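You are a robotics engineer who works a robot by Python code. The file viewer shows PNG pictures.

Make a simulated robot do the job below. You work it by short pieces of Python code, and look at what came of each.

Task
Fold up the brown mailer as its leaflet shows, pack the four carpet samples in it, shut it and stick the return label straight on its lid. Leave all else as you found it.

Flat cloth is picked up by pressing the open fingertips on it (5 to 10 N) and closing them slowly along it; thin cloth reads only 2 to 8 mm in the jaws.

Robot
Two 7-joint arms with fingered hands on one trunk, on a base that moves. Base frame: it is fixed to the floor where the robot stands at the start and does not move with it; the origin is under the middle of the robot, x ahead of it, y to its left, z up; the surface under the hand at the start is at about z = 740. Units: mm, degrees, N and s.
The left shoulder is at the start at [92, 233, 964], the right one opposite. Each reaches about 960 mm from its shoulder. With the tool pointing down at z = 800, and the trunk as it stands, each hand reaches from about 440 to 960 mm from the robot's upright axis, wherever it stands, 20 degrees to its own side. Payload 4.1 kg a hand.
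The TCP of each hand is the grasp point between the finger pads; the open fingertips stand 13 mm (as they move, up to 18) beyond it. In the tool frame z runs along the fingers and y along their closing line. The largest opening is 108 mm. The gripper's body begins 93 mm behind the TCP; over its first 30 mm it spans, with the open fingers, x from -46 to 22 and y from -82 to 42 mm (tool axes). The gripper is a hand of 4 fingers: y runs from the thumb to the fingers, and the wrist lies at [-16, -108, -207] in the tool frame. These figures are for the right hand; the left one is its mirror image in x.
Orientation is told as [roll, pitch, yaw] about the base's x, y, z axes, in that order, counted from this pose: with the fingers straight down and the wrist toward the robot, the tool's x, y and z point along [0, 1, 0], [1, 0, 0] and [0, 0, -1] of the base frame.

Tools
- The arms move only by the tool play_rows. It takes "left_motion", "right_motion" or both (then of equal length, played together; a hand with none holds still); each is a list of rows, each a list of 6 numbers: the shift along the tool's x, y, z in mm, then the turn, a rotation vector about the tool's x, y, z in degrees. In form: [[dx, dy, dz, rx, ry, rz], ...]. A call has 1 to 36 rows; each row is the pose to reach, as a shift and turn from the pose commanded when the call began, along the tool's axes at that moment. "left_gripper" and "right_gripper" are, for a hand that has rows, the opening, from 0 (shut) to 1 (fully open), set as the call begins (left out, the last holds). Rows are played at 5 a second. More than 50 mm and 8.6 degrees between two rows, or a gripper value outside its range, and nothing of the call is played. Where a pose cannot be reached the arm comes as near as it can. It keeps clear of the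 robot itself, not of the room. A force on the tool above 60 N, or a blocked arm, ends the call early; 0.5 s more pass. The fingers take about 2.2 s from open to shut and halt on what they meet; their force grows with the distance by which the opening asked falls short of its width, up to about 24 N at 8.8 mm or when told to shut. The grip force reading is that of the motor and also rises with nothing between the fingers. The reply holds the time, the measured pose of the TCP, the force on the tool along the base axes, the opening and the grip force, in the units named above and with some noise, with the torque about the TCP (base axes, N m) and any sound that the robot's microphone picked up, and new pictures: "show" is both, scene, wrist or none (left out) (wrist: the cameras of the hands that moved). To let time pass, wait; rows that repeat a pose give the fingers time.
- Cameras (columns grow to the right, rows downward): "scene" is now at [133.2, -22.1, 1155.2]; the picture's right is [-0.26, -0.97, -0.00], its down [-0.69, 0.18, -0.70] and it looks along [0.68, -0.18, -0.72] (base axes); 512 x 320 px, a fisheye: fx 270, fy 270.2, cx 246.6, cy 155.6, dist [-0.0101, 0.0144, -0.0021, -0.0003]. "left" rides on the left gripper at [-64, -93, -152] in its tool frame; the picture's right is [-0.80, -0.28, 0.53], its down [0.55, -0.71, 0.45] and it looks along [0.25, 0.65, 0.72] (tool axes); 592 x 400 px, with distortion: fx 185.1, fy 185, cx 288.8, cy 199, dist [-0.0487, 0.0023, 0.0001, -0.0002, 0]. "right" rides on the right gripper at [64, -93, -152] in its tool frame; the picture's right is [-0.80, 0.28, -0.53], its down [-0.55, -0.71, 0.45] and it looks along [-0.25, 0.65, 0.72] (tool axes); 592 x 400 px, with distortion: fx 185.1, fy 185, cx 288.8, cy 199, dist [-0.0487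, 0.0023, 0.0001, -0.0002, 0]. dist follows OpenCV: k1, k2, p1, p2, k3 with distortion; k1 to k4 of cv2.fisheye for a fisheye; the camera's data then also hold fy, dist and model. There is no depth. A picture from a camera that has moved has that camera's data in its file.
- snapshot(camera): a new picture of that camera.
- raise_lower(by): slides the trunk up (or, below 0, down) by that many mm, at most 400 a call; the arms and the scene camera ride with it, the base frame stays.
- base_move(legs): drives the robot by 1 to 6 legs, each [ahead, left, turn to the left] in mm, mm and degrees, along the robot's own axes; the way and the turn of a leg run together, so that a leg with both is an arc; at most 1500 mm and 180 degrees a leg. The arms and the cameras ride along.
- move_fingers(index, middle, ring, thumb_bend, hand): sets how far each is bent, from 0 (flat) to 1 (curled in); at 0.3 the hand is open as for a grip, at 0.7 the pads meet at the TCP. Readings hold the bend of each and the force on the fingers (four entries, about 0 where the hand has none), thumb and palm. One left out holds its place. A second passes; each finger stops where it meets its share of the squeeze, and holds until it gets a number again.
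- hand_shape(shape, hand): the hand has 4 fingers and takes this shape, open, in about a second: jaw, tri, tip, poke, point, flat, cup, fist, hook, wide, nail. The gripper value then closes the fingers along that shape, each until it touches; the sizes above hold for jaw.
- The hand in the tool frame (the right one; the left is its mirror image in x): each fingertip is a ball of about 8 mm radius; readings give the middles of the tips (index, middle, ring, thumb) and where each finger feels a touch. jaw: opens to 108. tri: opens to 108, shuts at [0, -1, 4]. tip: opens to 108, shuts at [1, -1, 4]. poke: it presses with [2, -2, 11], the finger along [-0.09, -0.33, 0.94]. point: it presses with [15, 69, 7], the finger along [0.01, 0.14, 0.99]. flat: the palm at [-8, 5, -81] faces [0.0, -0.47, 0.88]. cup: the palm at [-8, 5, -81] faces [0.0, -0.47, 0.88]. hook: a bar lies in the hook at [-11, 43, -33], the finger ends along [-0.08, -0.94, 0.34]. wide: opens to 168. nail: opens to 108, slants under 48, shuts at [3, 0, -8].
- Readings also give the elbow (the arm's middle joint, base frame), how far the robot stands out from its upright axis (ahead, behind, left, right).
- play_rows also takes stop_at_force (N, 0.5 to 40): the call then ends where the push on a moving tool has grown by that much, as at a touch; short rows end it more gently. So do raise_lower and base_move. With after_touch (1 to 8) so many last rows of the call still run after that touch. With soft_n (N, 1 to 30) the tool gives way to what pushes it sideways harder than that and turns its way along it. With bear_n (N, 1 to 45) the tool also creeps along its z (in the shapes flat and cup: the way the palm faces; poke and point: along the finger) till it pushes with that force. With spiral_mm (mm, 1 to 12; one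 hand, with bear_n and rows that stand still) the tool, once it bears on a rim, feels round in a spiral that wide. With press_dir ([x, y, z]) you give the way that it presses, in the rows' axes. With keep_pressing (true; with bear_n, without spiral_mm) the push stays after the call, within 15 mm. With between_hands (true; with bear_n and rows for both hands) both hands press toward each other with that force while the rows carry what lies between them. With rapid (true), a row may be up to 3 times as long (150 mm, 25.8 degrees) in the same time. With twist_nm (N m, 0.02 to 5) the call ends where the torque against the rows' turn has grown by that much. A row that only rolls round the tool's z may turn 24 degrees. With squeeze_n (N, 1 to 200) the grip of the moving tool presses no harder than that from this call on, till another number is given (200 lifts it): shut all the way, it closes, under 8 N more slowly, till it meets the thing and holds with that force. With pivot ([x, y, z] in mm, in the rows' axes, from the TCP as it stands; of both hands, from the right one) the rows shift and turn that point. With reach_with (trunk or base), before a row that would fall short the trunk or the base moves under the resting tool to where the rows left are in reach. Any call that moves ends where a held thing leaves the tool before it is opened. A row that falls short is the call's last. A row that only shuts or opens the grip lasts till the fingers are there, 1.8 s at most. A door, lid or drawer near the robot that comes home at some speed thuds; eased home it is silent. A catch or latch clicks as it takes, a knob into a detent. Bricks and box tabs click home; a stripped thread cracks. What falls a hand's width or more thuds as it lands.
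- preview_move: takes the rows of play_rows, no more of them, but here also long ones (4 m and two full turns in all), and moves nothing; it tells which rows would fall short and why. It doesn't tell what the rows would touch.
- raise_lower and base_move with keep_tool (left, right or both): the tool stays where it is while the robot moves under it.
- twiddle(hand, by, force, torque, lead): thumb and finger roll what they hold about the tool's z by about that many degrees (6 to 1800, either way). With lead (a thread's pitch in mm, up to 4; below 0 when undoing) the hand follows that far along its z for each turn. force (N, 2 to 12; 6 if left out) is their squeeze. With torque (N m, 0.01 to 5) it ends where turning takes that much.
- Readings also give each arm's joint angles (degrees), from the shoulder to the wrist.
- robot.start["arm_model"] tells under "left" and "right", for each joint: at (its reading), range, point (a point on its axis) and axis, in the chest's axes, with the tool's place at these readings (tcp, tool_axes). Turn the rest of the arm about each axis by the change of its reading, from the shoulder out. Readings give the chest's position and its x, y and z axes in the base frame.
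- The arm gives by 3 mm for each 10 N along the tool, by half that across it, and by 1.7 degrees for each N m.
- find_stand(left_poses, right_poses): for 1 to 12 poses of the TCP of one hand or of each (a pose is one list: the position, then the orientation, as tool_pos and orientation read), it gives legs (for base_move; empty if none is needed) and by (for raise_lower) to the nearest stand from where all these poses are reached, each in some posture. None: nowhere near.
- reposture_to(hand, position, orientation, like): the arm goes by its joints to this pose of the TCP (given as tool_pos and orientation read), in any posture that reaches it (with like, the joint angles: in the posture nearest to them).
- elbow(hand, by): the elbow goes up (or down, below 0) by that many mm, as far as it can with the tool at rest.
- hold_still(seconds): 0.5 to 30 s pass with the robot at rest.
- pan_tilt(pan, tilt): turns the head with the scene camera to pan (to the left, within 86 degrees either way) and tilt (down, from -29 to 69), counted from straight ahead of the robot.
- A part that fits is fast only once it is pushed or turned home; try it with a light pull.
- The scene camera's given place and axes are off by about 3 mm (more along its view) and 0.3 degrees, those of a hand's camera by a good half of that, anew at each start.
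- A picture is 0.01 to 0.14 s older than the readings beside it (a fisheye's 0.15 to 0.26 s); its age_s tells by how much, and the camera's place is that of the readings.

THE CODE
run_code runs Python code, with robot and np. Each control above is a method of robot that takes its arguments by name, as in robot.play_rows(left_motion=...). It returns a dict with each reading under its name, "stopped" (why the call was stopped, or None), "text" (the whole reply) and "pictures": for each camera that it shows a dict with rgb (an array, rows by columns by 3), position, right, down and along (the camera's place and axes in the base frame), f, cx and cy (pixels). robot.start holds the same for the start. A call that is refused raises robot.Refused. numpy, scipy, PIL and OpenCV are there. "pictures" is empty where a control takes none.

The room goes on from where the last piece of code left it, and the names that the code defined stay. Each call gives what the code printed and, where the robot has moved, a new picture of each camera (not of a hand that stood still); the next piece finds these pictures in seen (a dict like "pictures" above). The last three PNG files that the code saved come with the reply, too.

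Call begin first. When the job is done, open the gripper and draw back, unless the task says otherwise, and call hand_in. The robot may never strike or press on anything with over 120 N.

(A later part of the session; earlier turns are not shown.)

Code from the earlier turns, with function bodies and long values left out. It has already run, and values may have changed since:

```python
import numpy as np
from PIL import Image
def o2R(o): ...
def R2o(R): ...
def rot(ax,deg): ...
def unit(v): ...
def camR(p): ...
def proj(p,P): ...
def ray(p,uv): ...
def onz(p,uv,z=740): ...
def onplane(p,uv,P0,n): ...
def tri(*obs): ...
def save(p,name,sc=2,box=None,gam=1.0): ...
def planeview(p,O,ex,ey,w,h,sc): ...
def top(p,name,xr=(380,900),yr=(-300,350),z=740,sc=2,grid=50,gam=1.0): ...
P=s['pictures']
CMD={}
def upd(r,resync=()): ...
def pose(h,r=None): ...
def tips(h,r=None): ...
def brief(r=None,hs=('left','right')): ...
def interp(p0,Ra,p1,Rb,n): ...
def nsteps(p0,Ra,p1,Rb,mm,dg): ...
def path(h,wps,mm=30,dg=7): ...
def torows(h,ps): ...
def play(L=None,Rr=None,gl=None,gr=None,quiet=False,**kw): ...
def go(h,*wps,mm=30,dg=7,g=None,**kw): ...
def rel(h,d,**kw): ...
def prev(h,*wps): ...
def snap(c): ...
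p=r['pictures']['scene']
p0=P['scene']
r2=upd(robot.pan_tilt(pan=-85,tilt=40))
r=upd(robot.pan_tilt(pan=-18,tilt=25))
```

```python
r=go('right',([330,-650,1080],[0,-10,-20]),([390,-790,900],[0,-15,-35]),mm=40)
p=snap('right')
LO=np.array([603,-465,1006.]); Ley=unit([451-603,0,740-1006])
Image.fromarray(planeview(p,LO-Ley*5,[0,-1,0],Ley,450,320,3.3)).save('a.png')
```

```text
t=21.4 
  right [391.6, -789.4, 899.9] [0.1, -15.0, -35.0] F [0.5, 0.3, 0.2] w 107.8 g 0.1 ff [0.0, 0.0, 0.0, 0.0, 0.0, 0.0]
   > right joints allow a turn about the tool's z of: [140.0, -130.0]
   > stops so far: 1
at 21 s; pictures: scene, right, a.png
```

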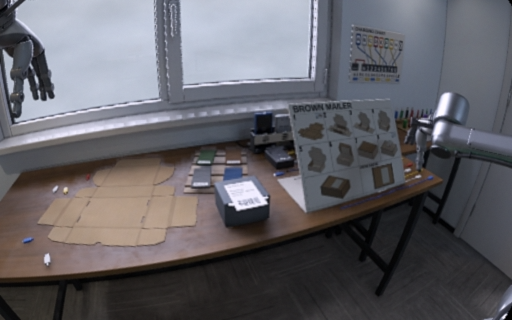

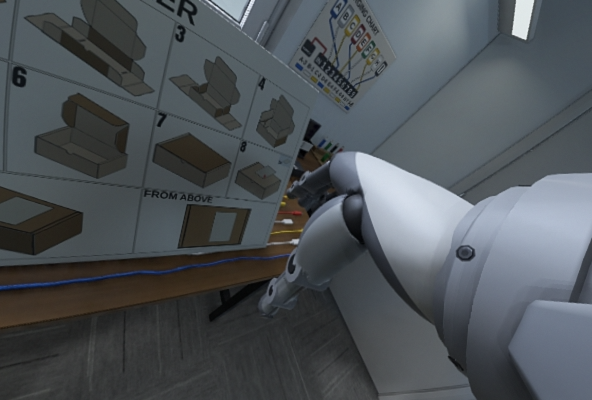

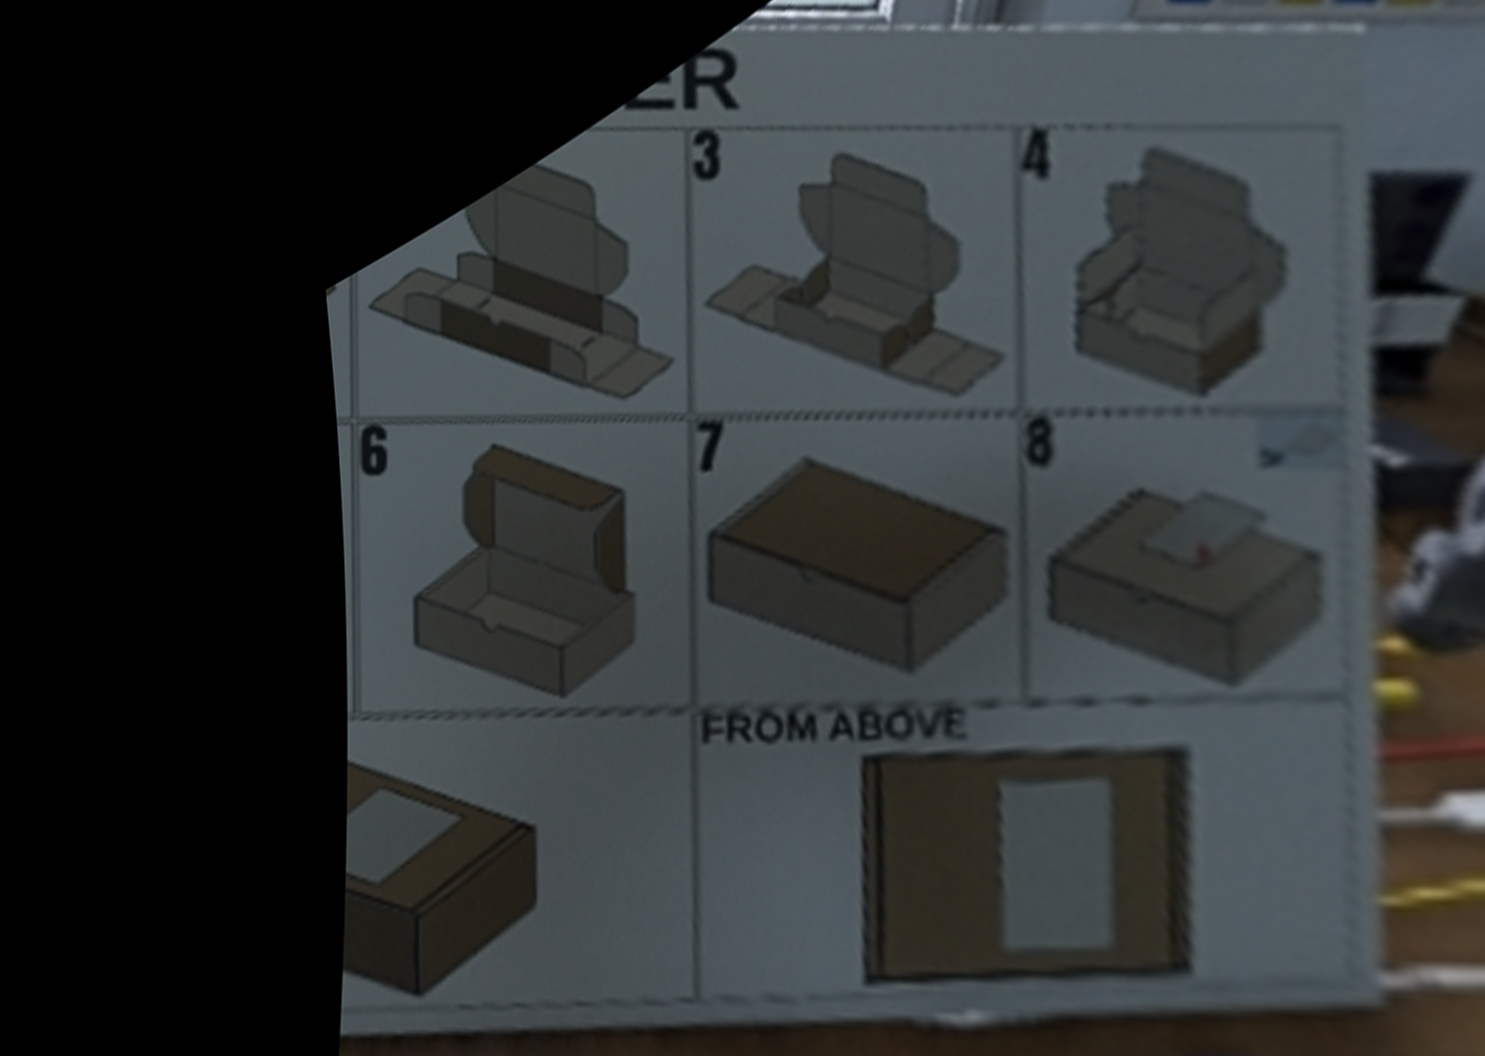

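```python
def leaf(p,name,y0,w,t0=0,h=320,sc=4):
    im=planeview(p,LO+[0,-y0,0]+Ley*t0,[0,-1,0],Ley,w,h,sc); im=np.clip(im*1.9,0,255).astype(np.uint8); Image.fromarray(im).save(name)
r=go('right',([460,-830,915],[0,-10,-15]),mm=40)
pA=snap('right'); leaf(pA,'a.png',190,240,20,200,6)
r=go('right',([455,-620,915],[0,-10,-15]),mm=40)
pB=snap('right'); leaf(pB,'b.png',0,240,20,200,6)
r=go('right',([400,-640,920],[0,-10,-15]),mm=40)
pC=snap('right'); leaf(pC,'c.png',0,300,0,320,3.5)
```

```text
t=22.7 
  right [460.4, -828.2, 914.0] [0.1, -10.1, -15.2] F [0.2, -0.6, -0.1] w 107.8 g 0.1 ff [0.1, 0.0, 0.1, 0.1, 0.1, 0.0]
   > right joints allow a turn about the tool's z of: [110.0, -40.0]
   > stops so far: 1
t=24.4 
  right [455.7, -622.7, 916.5] [-0.2, -10.1, -15.3] F [-0.4, -0.2, 0.3] w 107.8 g 0.2 ff [0.0, 0.1, 0.1, 0.1, 0.0, 0.0]
   > right joints allow a turn about the tool's z of: [140.0, -130.0]
   > stops so far: 1
t=25.3 
  right [403.0, -642.8, 921.7] [-0.1, -10.3, -15.1] F [-0.4, 0.3, -0.1] w 107.8 g 0.1 ff [0.0, 0.0, 0.1, 0.0, 0.0, 0.0]
   > right joints allow a turn about the tool's z of: [130.0, -200.0]
   > stops so far: 1
at 25 s; pictures: scene, right, a.png, b.png, c.png
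```

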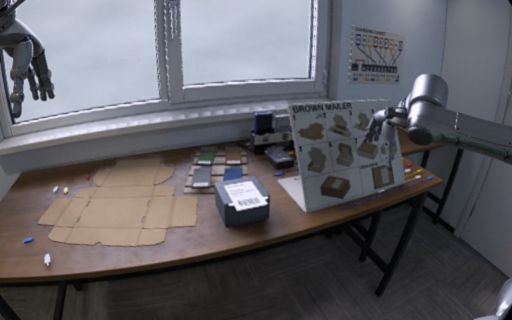

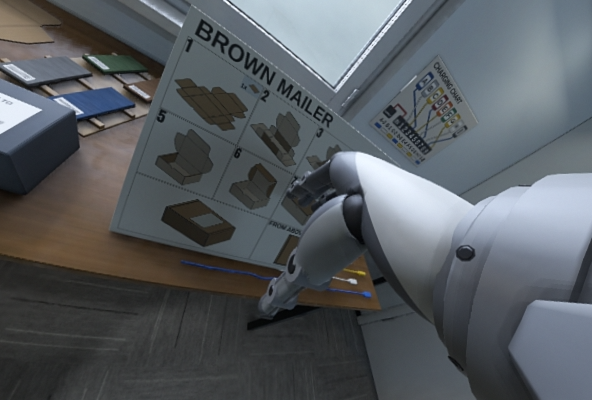

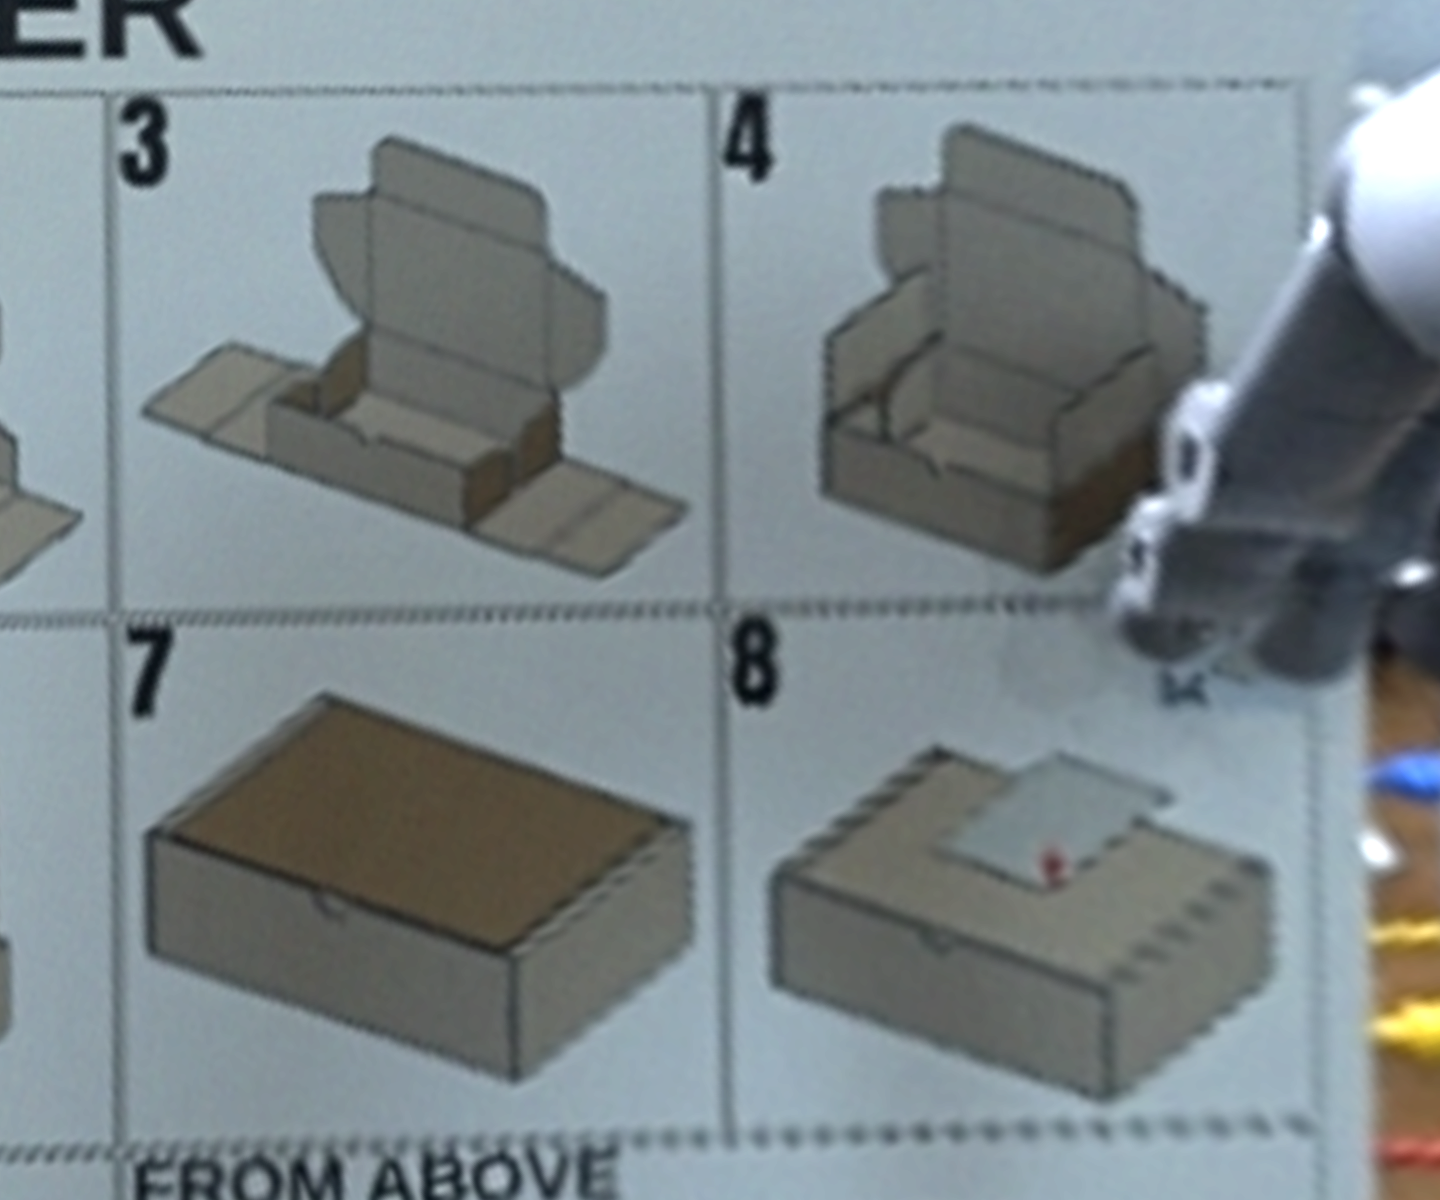

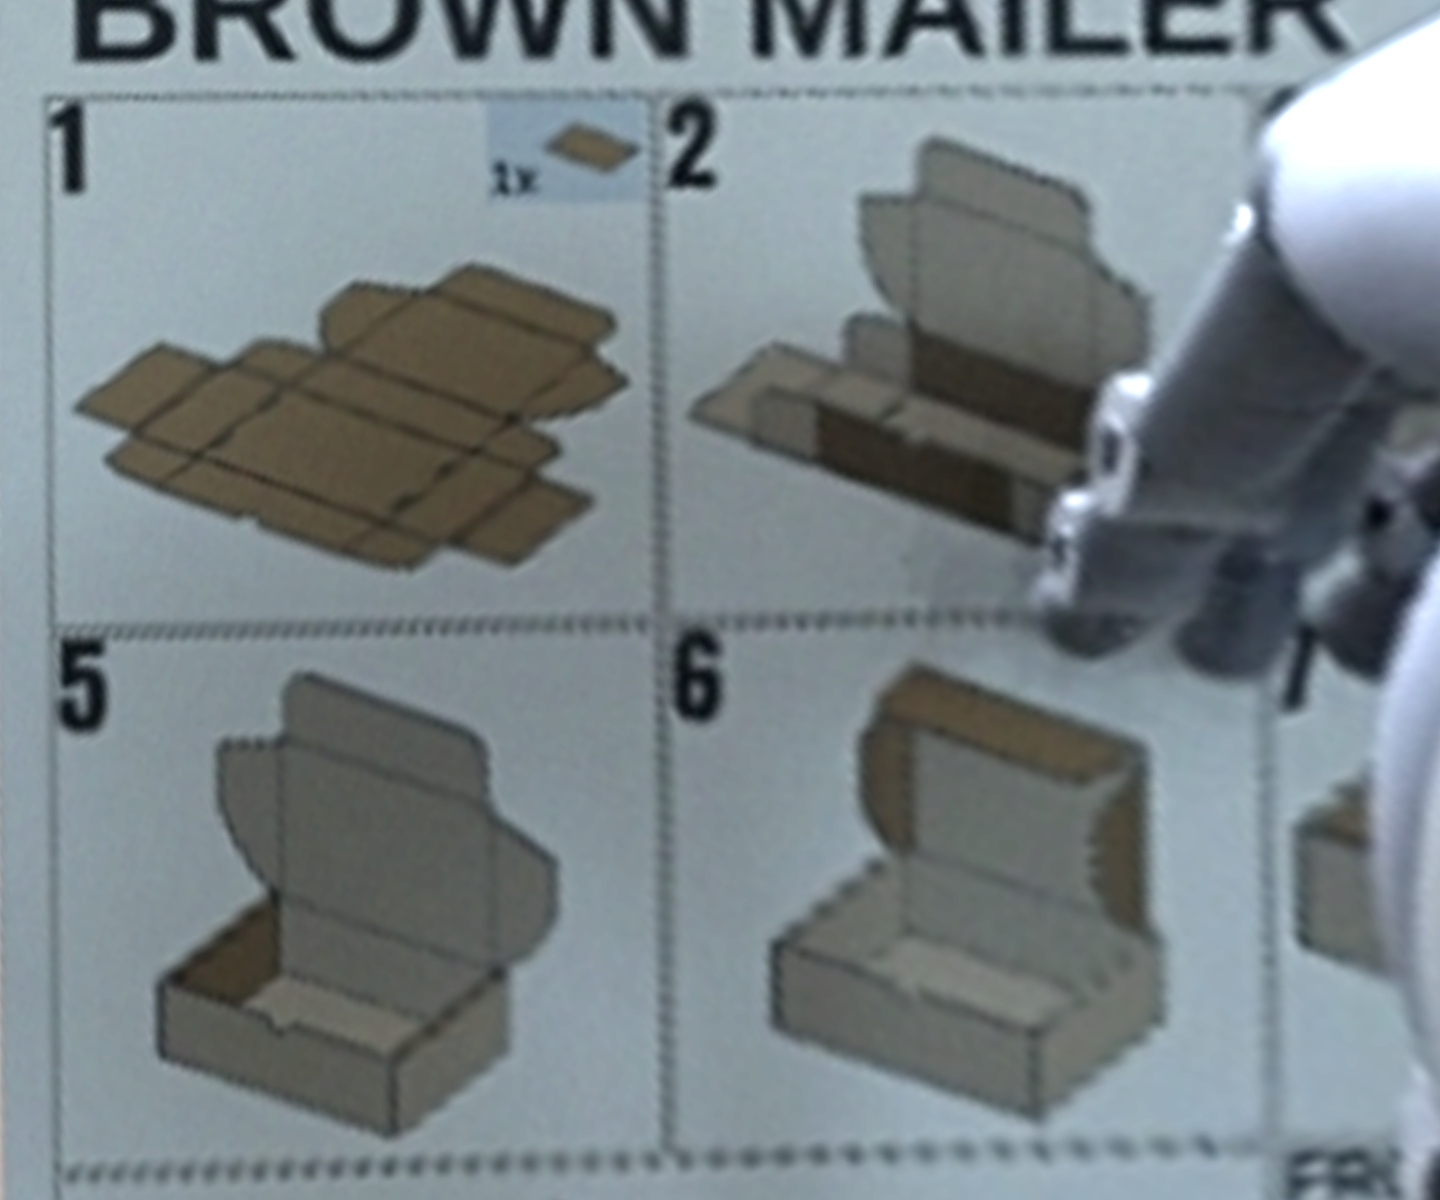

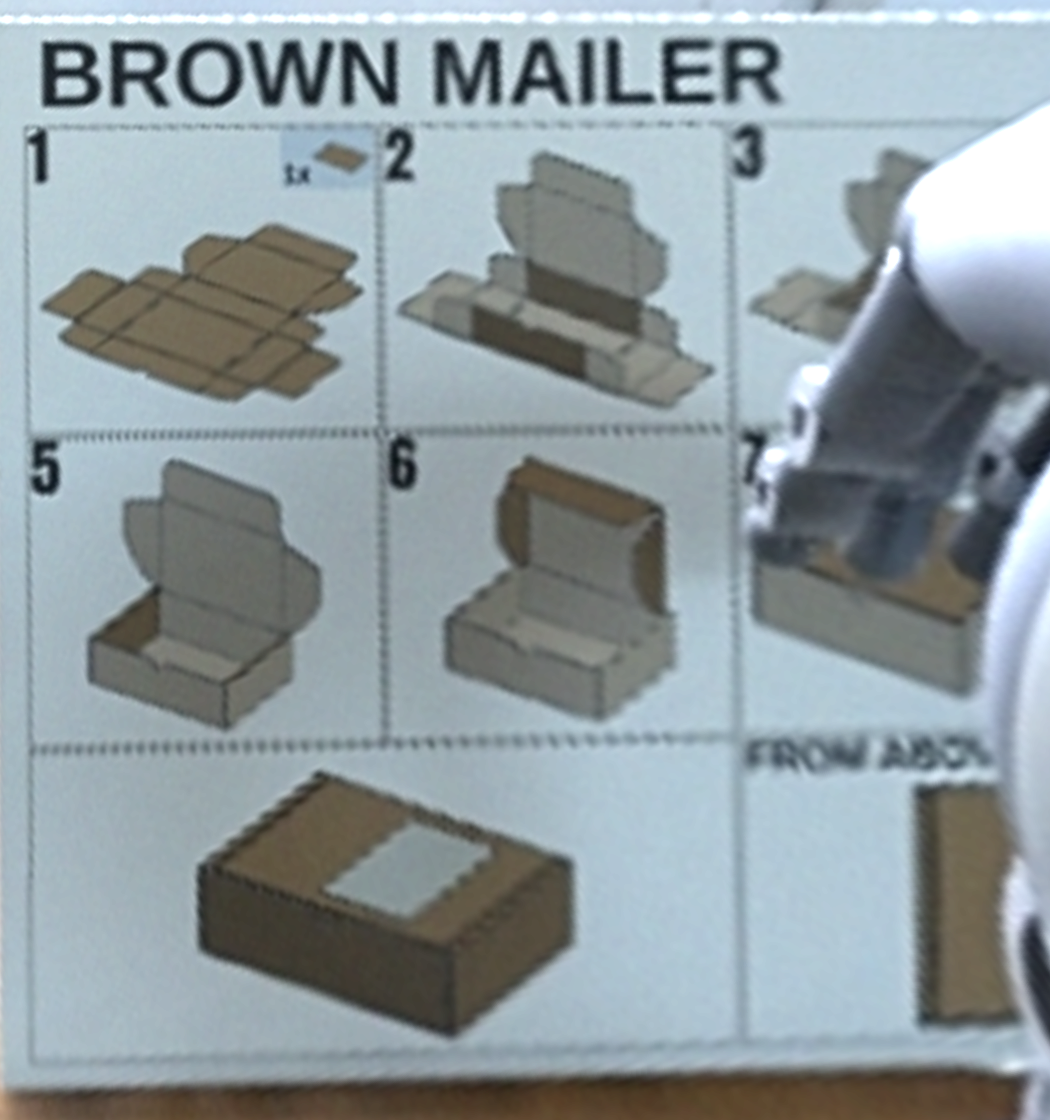

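```python
r=go('right',([360,-620,1000],[0,-5,-10]),([390,-380,1050],[0,0,0]),mm=40)
r=upd(robot.base_move(legs=[[100,0,0],[0,220,0],[80,0,-11]]),('left','right')); brief(r); print(r['robot x, y, heading'])
r=upd(robot.pan_tilt(pan=0,tilt=42)); save(r['pictures']['scene'],'a.png',3)
```

```text
t=27.9 
  right [394.7, -381.9, 1053.1] [-0.1, 0.0, -0.2] F [-0.7, -0.2, -0.4] w 107.8 g 0.0 ff [0.0, 0.1, 0.0, 0.0, 0.0, 0.0]
   > right joints allow a turn about the tool's z of: [140.0, -120.0]
   > stops so far: 1
t=34.7 STOP:stopped in leg 2: the robot was blocked (the scanner: something stands in the base's way); the commanded pose is now the measured one
  left [498.4, 289.9, 1121.6] [0.2, 0.1, 0.2] F [-0.3, -0.1, -0.6] w 107.5 g 0.1 ff [0.0, 0.0, 0.0, 0.0, 0.0, 0.0]
  right [491.2, -188.8, 1052.5] [-0.1, 0.0, -0.3] F [0.3, 0.1, -1.0] w 107.8 g 0.0 ff [0.0, 0.0, 0.1, 0.0, 0.0, 0.0]
   > stops so far: 2
   > stopped in leg 2: the robot was blocked (the scanner: something stands in the base's way); the commanded pose is now the measured one
[-97.0, 89.3, 0.3]
at 36 s; pictures: scene, right, left, a.png
```

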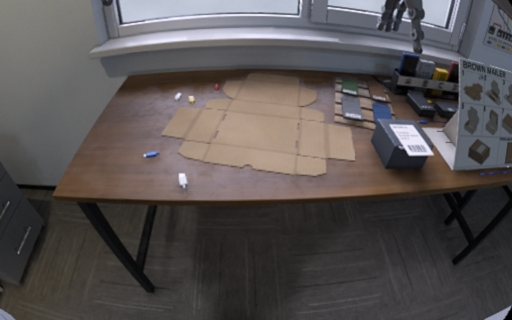

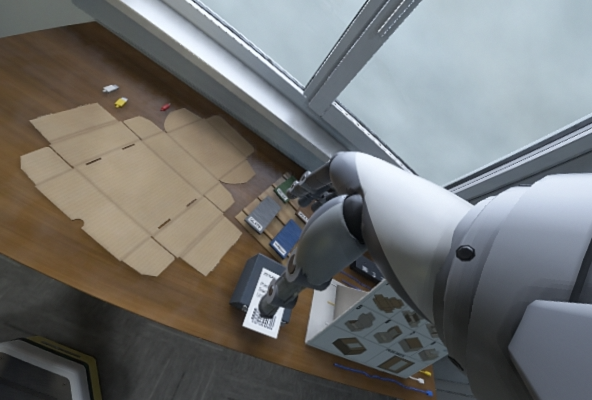

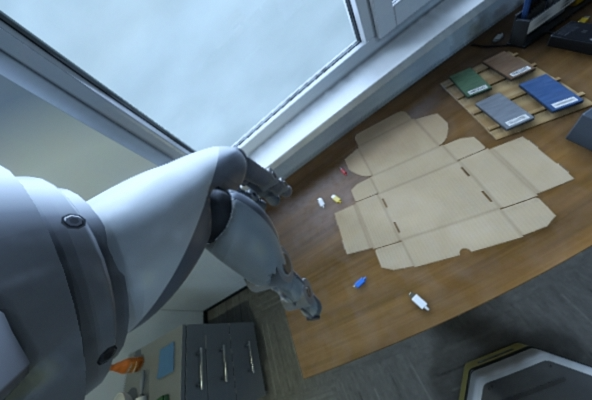

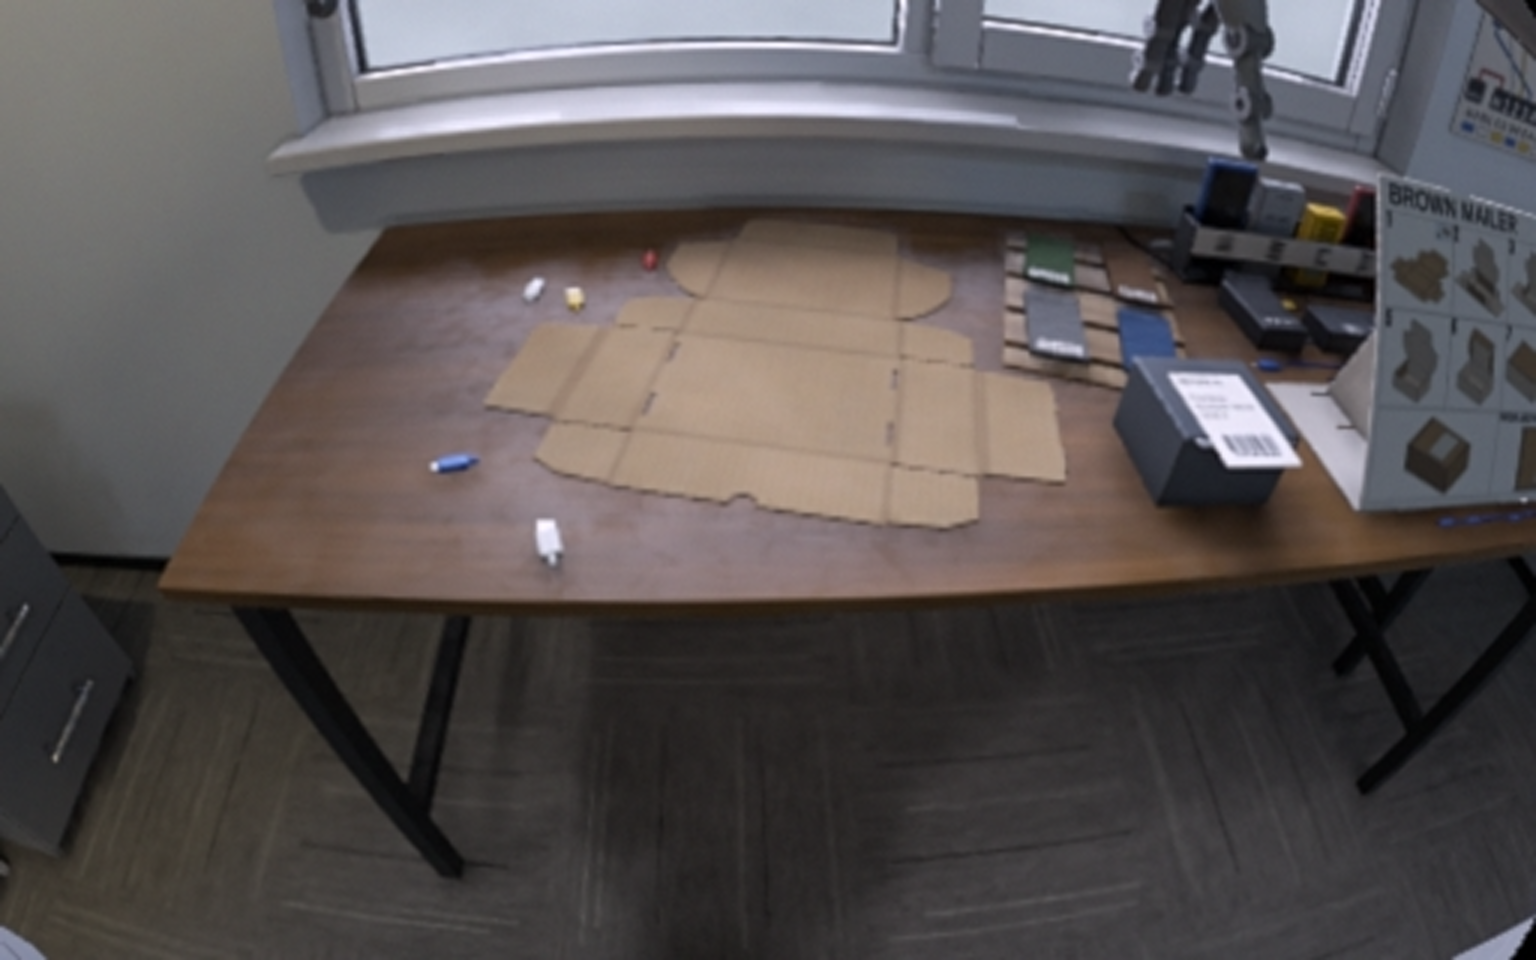

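```python
r=upd(robot.base_move(legs=[[80,-20,0],[0,0,-8]]),('left','right')); brief(r); print(r['robot x, y, heading'])
r=upd(robot.pan_tilt(pan=3,tilt=42))
r=play(L=path('left',[([600,290,900],[0,0,-11.5])]),Rr=path('right',[([560,-170,930],[0,0,-11.5])]),show='both')
PA=r['pictures']
top(PA['left'],'a.png',xr=(400,980),yr=(-250,380));top(PA['right'],'b.png',xr=(400,980),yr=(-250,380));top(PA['scene'],'c.png',xr=(400,980),yr=(-250,380));
```

```text
t=39.6 STOP:stopped in leg 2: the robot was blocked (the scanner: something stands in the base's way); the commanded pose is now the measured one
  left [597.9, 216.5, 1120.8] [0.1, 0.0, -5.0] F [-0.6, -0.5, 0.1] w 107.5 g 0.1 ff [0.1, 0.1, 0.0, 0.0, 0.1, 0.0]
  right [546.1, -260.1, 1052.8] [-0.1, 0.2, -5.3] F [0.8, -0.3, -0.5] w 107.8 g 0.1 ff [0.0, 0.0, 0.1, 0.0, 0.0, 0.1]
   > stops so far: 3
   > stopped in leg 2: the robot was blocked (the scanner: something stands in the base's way); the commanded pose is now the measured one
[-18.6, 67.6, -5.0]
t=43.4 
  left [597.5, 283.8, 899.5] [0.0, 0.3, -11.4] F [0.5, -0.5, -0.7] w 107.5 g 0.1 ff [0.0, 0.0, 0.1, 0.1, 0.1, 0.1]
  right [557.8, -172.0, 927.7] [-0.2, -0.4, -11.5] F [0.6, 0.5, -0.7] w 107.8 g 0.0 ff [0.1, 0.0, 0.0, 0.0, 0.0, 0.1]
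   > left joints allow a turn about the tool's z of: [220.0, -150.0]
   > right joints allow a turn about the tool's z of: [140.0, -230.0]
   > stops so far: 3
at 43 s; pictures: scene, right, left, a.png, b.png, c.png
```

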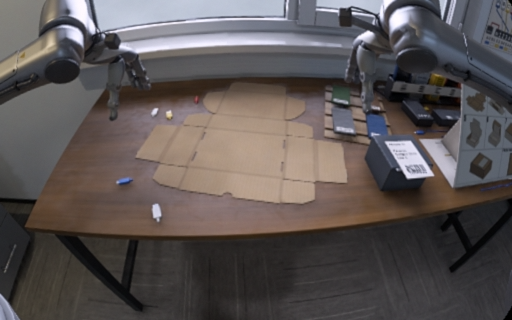

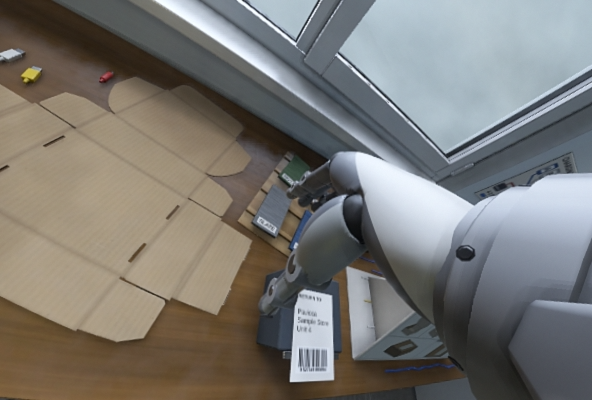

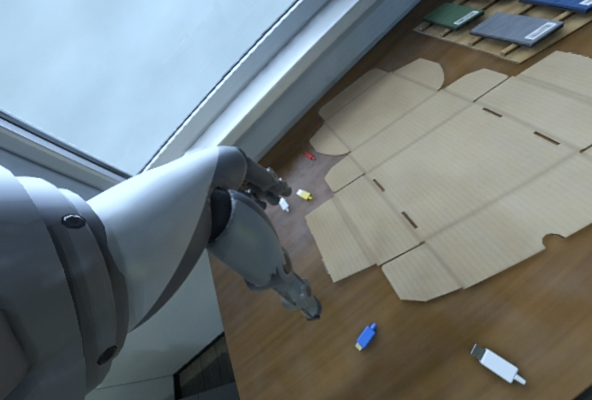

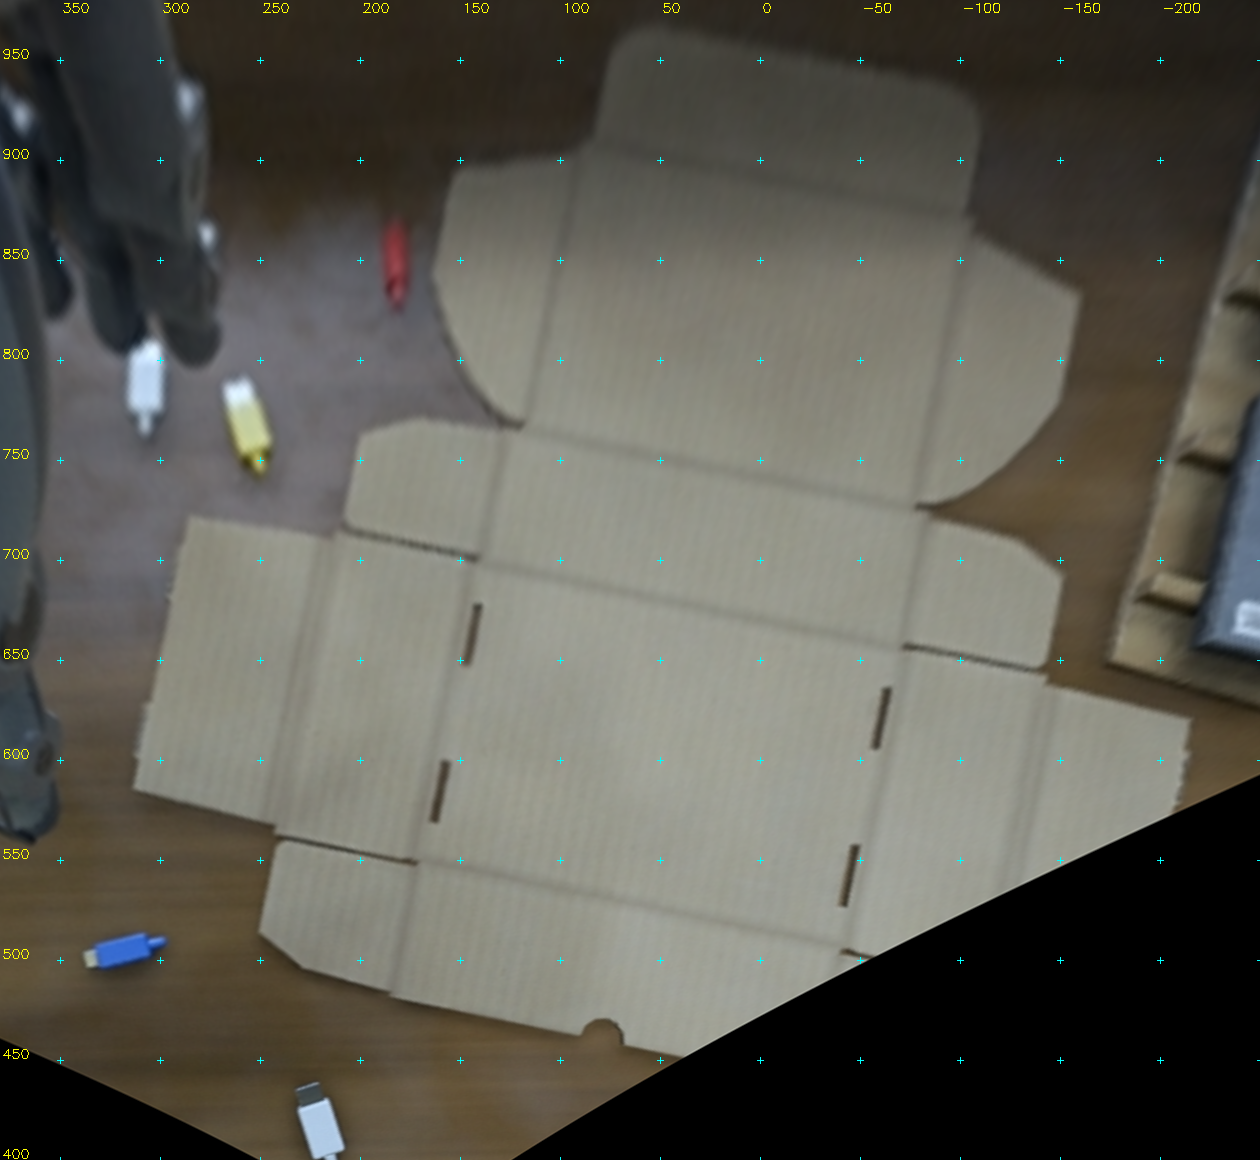

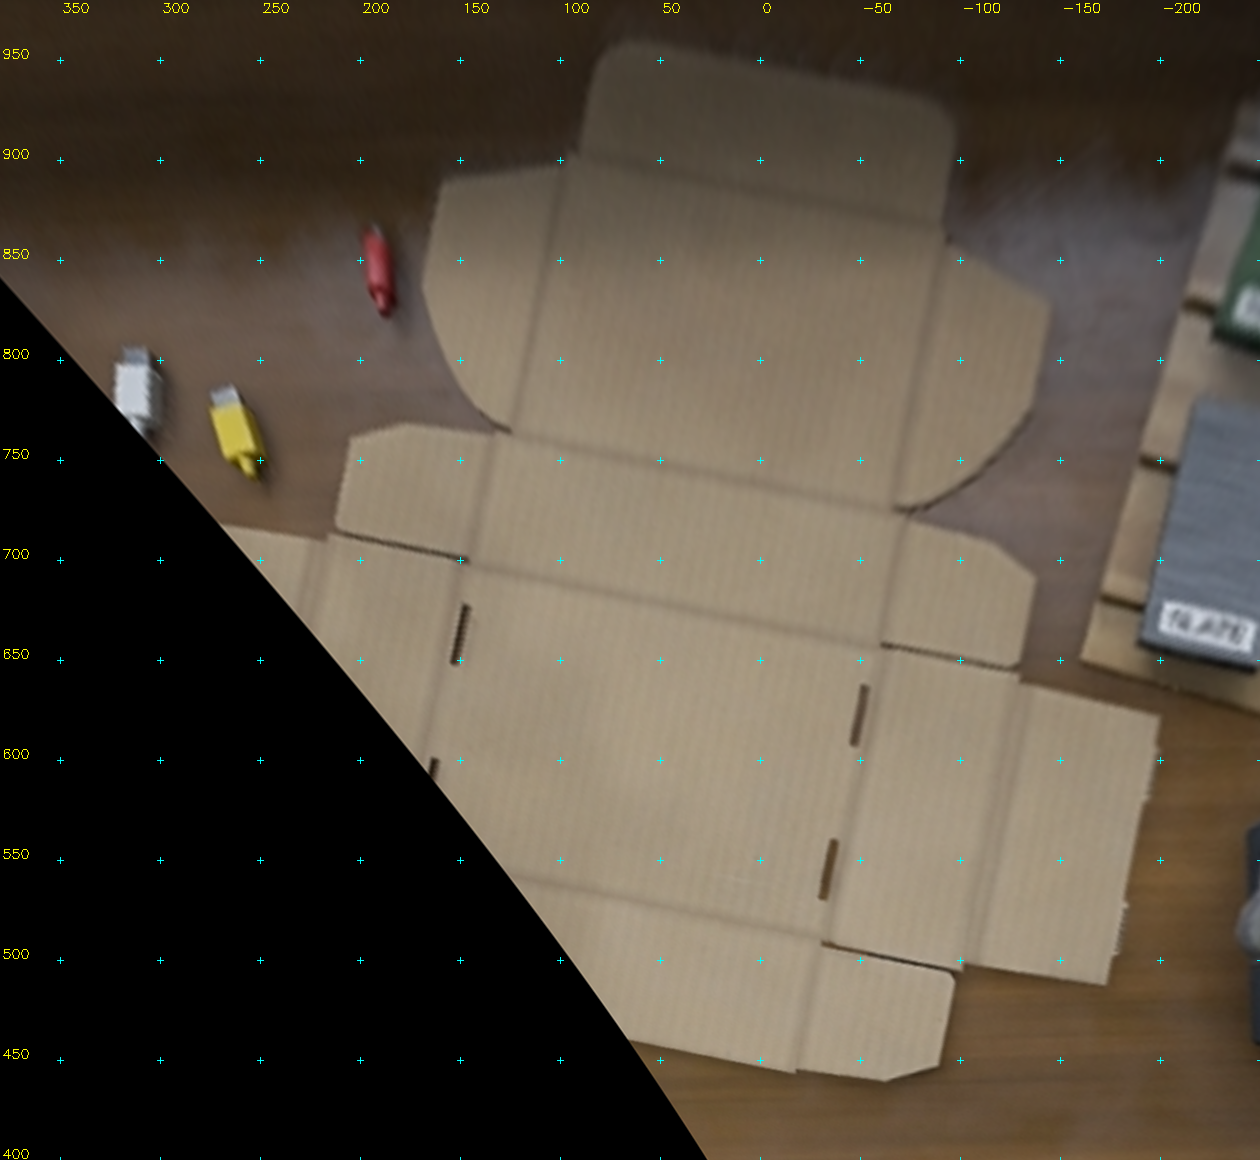

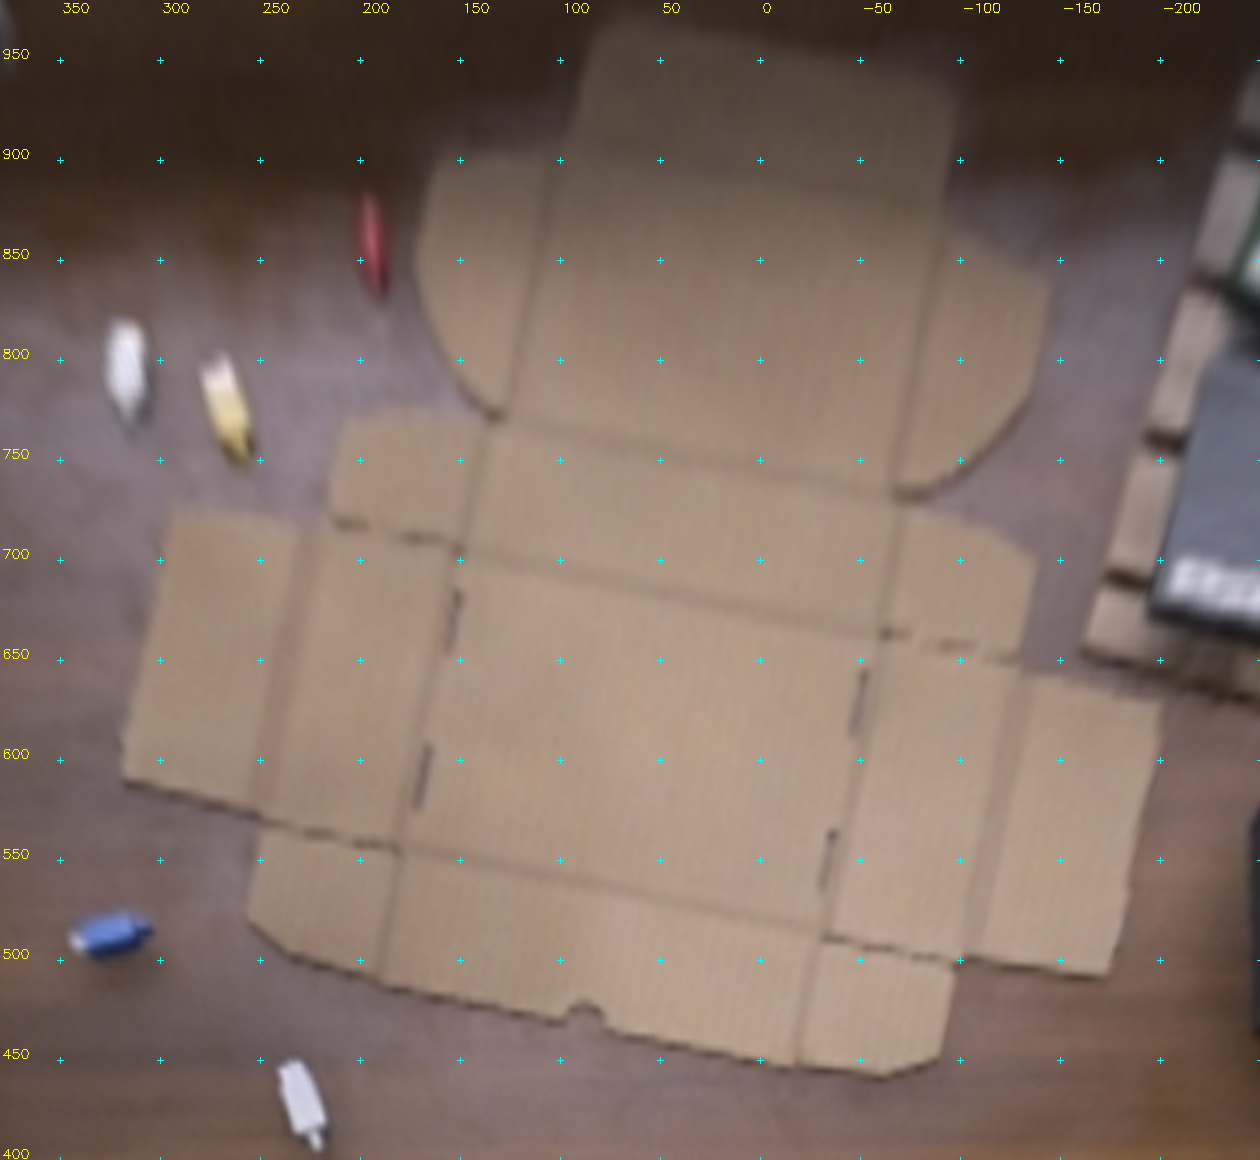

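```python
r=go('right',([470,20,1000],[0,0,80]),mm=40)
for sh in ['nail']:
    r=upd(robot.hand_shape(shape=sh,hand='right')); print(sh,r['right_fingertips'],r['right_bend'],r['right_width'])
for g in [0.6,0.44,0.35,0.25]:
    r=play(Rr=[CMD['right']]*4,gr=g,quiet=True); print(g,r['right_fingertips'],r['right_bend'],r['right_width'])
r=upd(robot.pan_tilt(pan=-5,tilt=20)); save(r['pictures']['scene'],'a.png',5,box=(140,40,380,240))
save(snap('right'),'b.png',4,box=(200,120,460,340))
```

```text
t=46.7 
  right [470.5, 18.1, 998.6] [-0.2, 0.0, 80.1] F [-0.3, -0.4, -0.2] w 107.8 g 0.0 ff [0.0, 0.0, 0.1, 0.0, 0.1, 0.0]
   > right joints allow a turn about the tool's z of: [200.0, -160.0]
   > stops so far: 3
nail [[0.0, 57.2, 4.4], [-10.5, -4.0, -48.5], [-27.7, -8.4, -55.1], [-6.9, -60.3, 1.7]] [0.32, 0.92, 0.92, 0.31] 103.6
0.6 [[0.5, 29.2, 2.1], [-10.1, -4.3, -58.7], [-27.0, -6.1, -68.4], [-1.6, -28.0, -1.0]] [0.55, 0.98, 1.0, 0.48] 68.5
0.44 [[0.7, 30.4, -7.6], [-9.7, -3.6, -51.0], [-26.7, -6.7, -60.0], [-1.4, -32.7, -9.4]] [0.58, 0.93, 0.95, 0.27] 46.3
0.35 [[0.4, 27.0, -7.2], [-9.7, -3.6, -51.0], [-27.1, -8.3, -60.1], [-0.1, -26.8, -8.8]] [0.62, 0.93, 0.95, 0.28] 36.4
0.25 [[1.8, 21.2, -7.6], [-9.4, -3.0, -50.9], [-27.1, -8.3, -60.1], [-0.2, -21.3, -8.9]] [0.69, 0.93, 0.95, 0.29] 26.2
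at 56 s; pictures: scene, right, a.png, b.png
```

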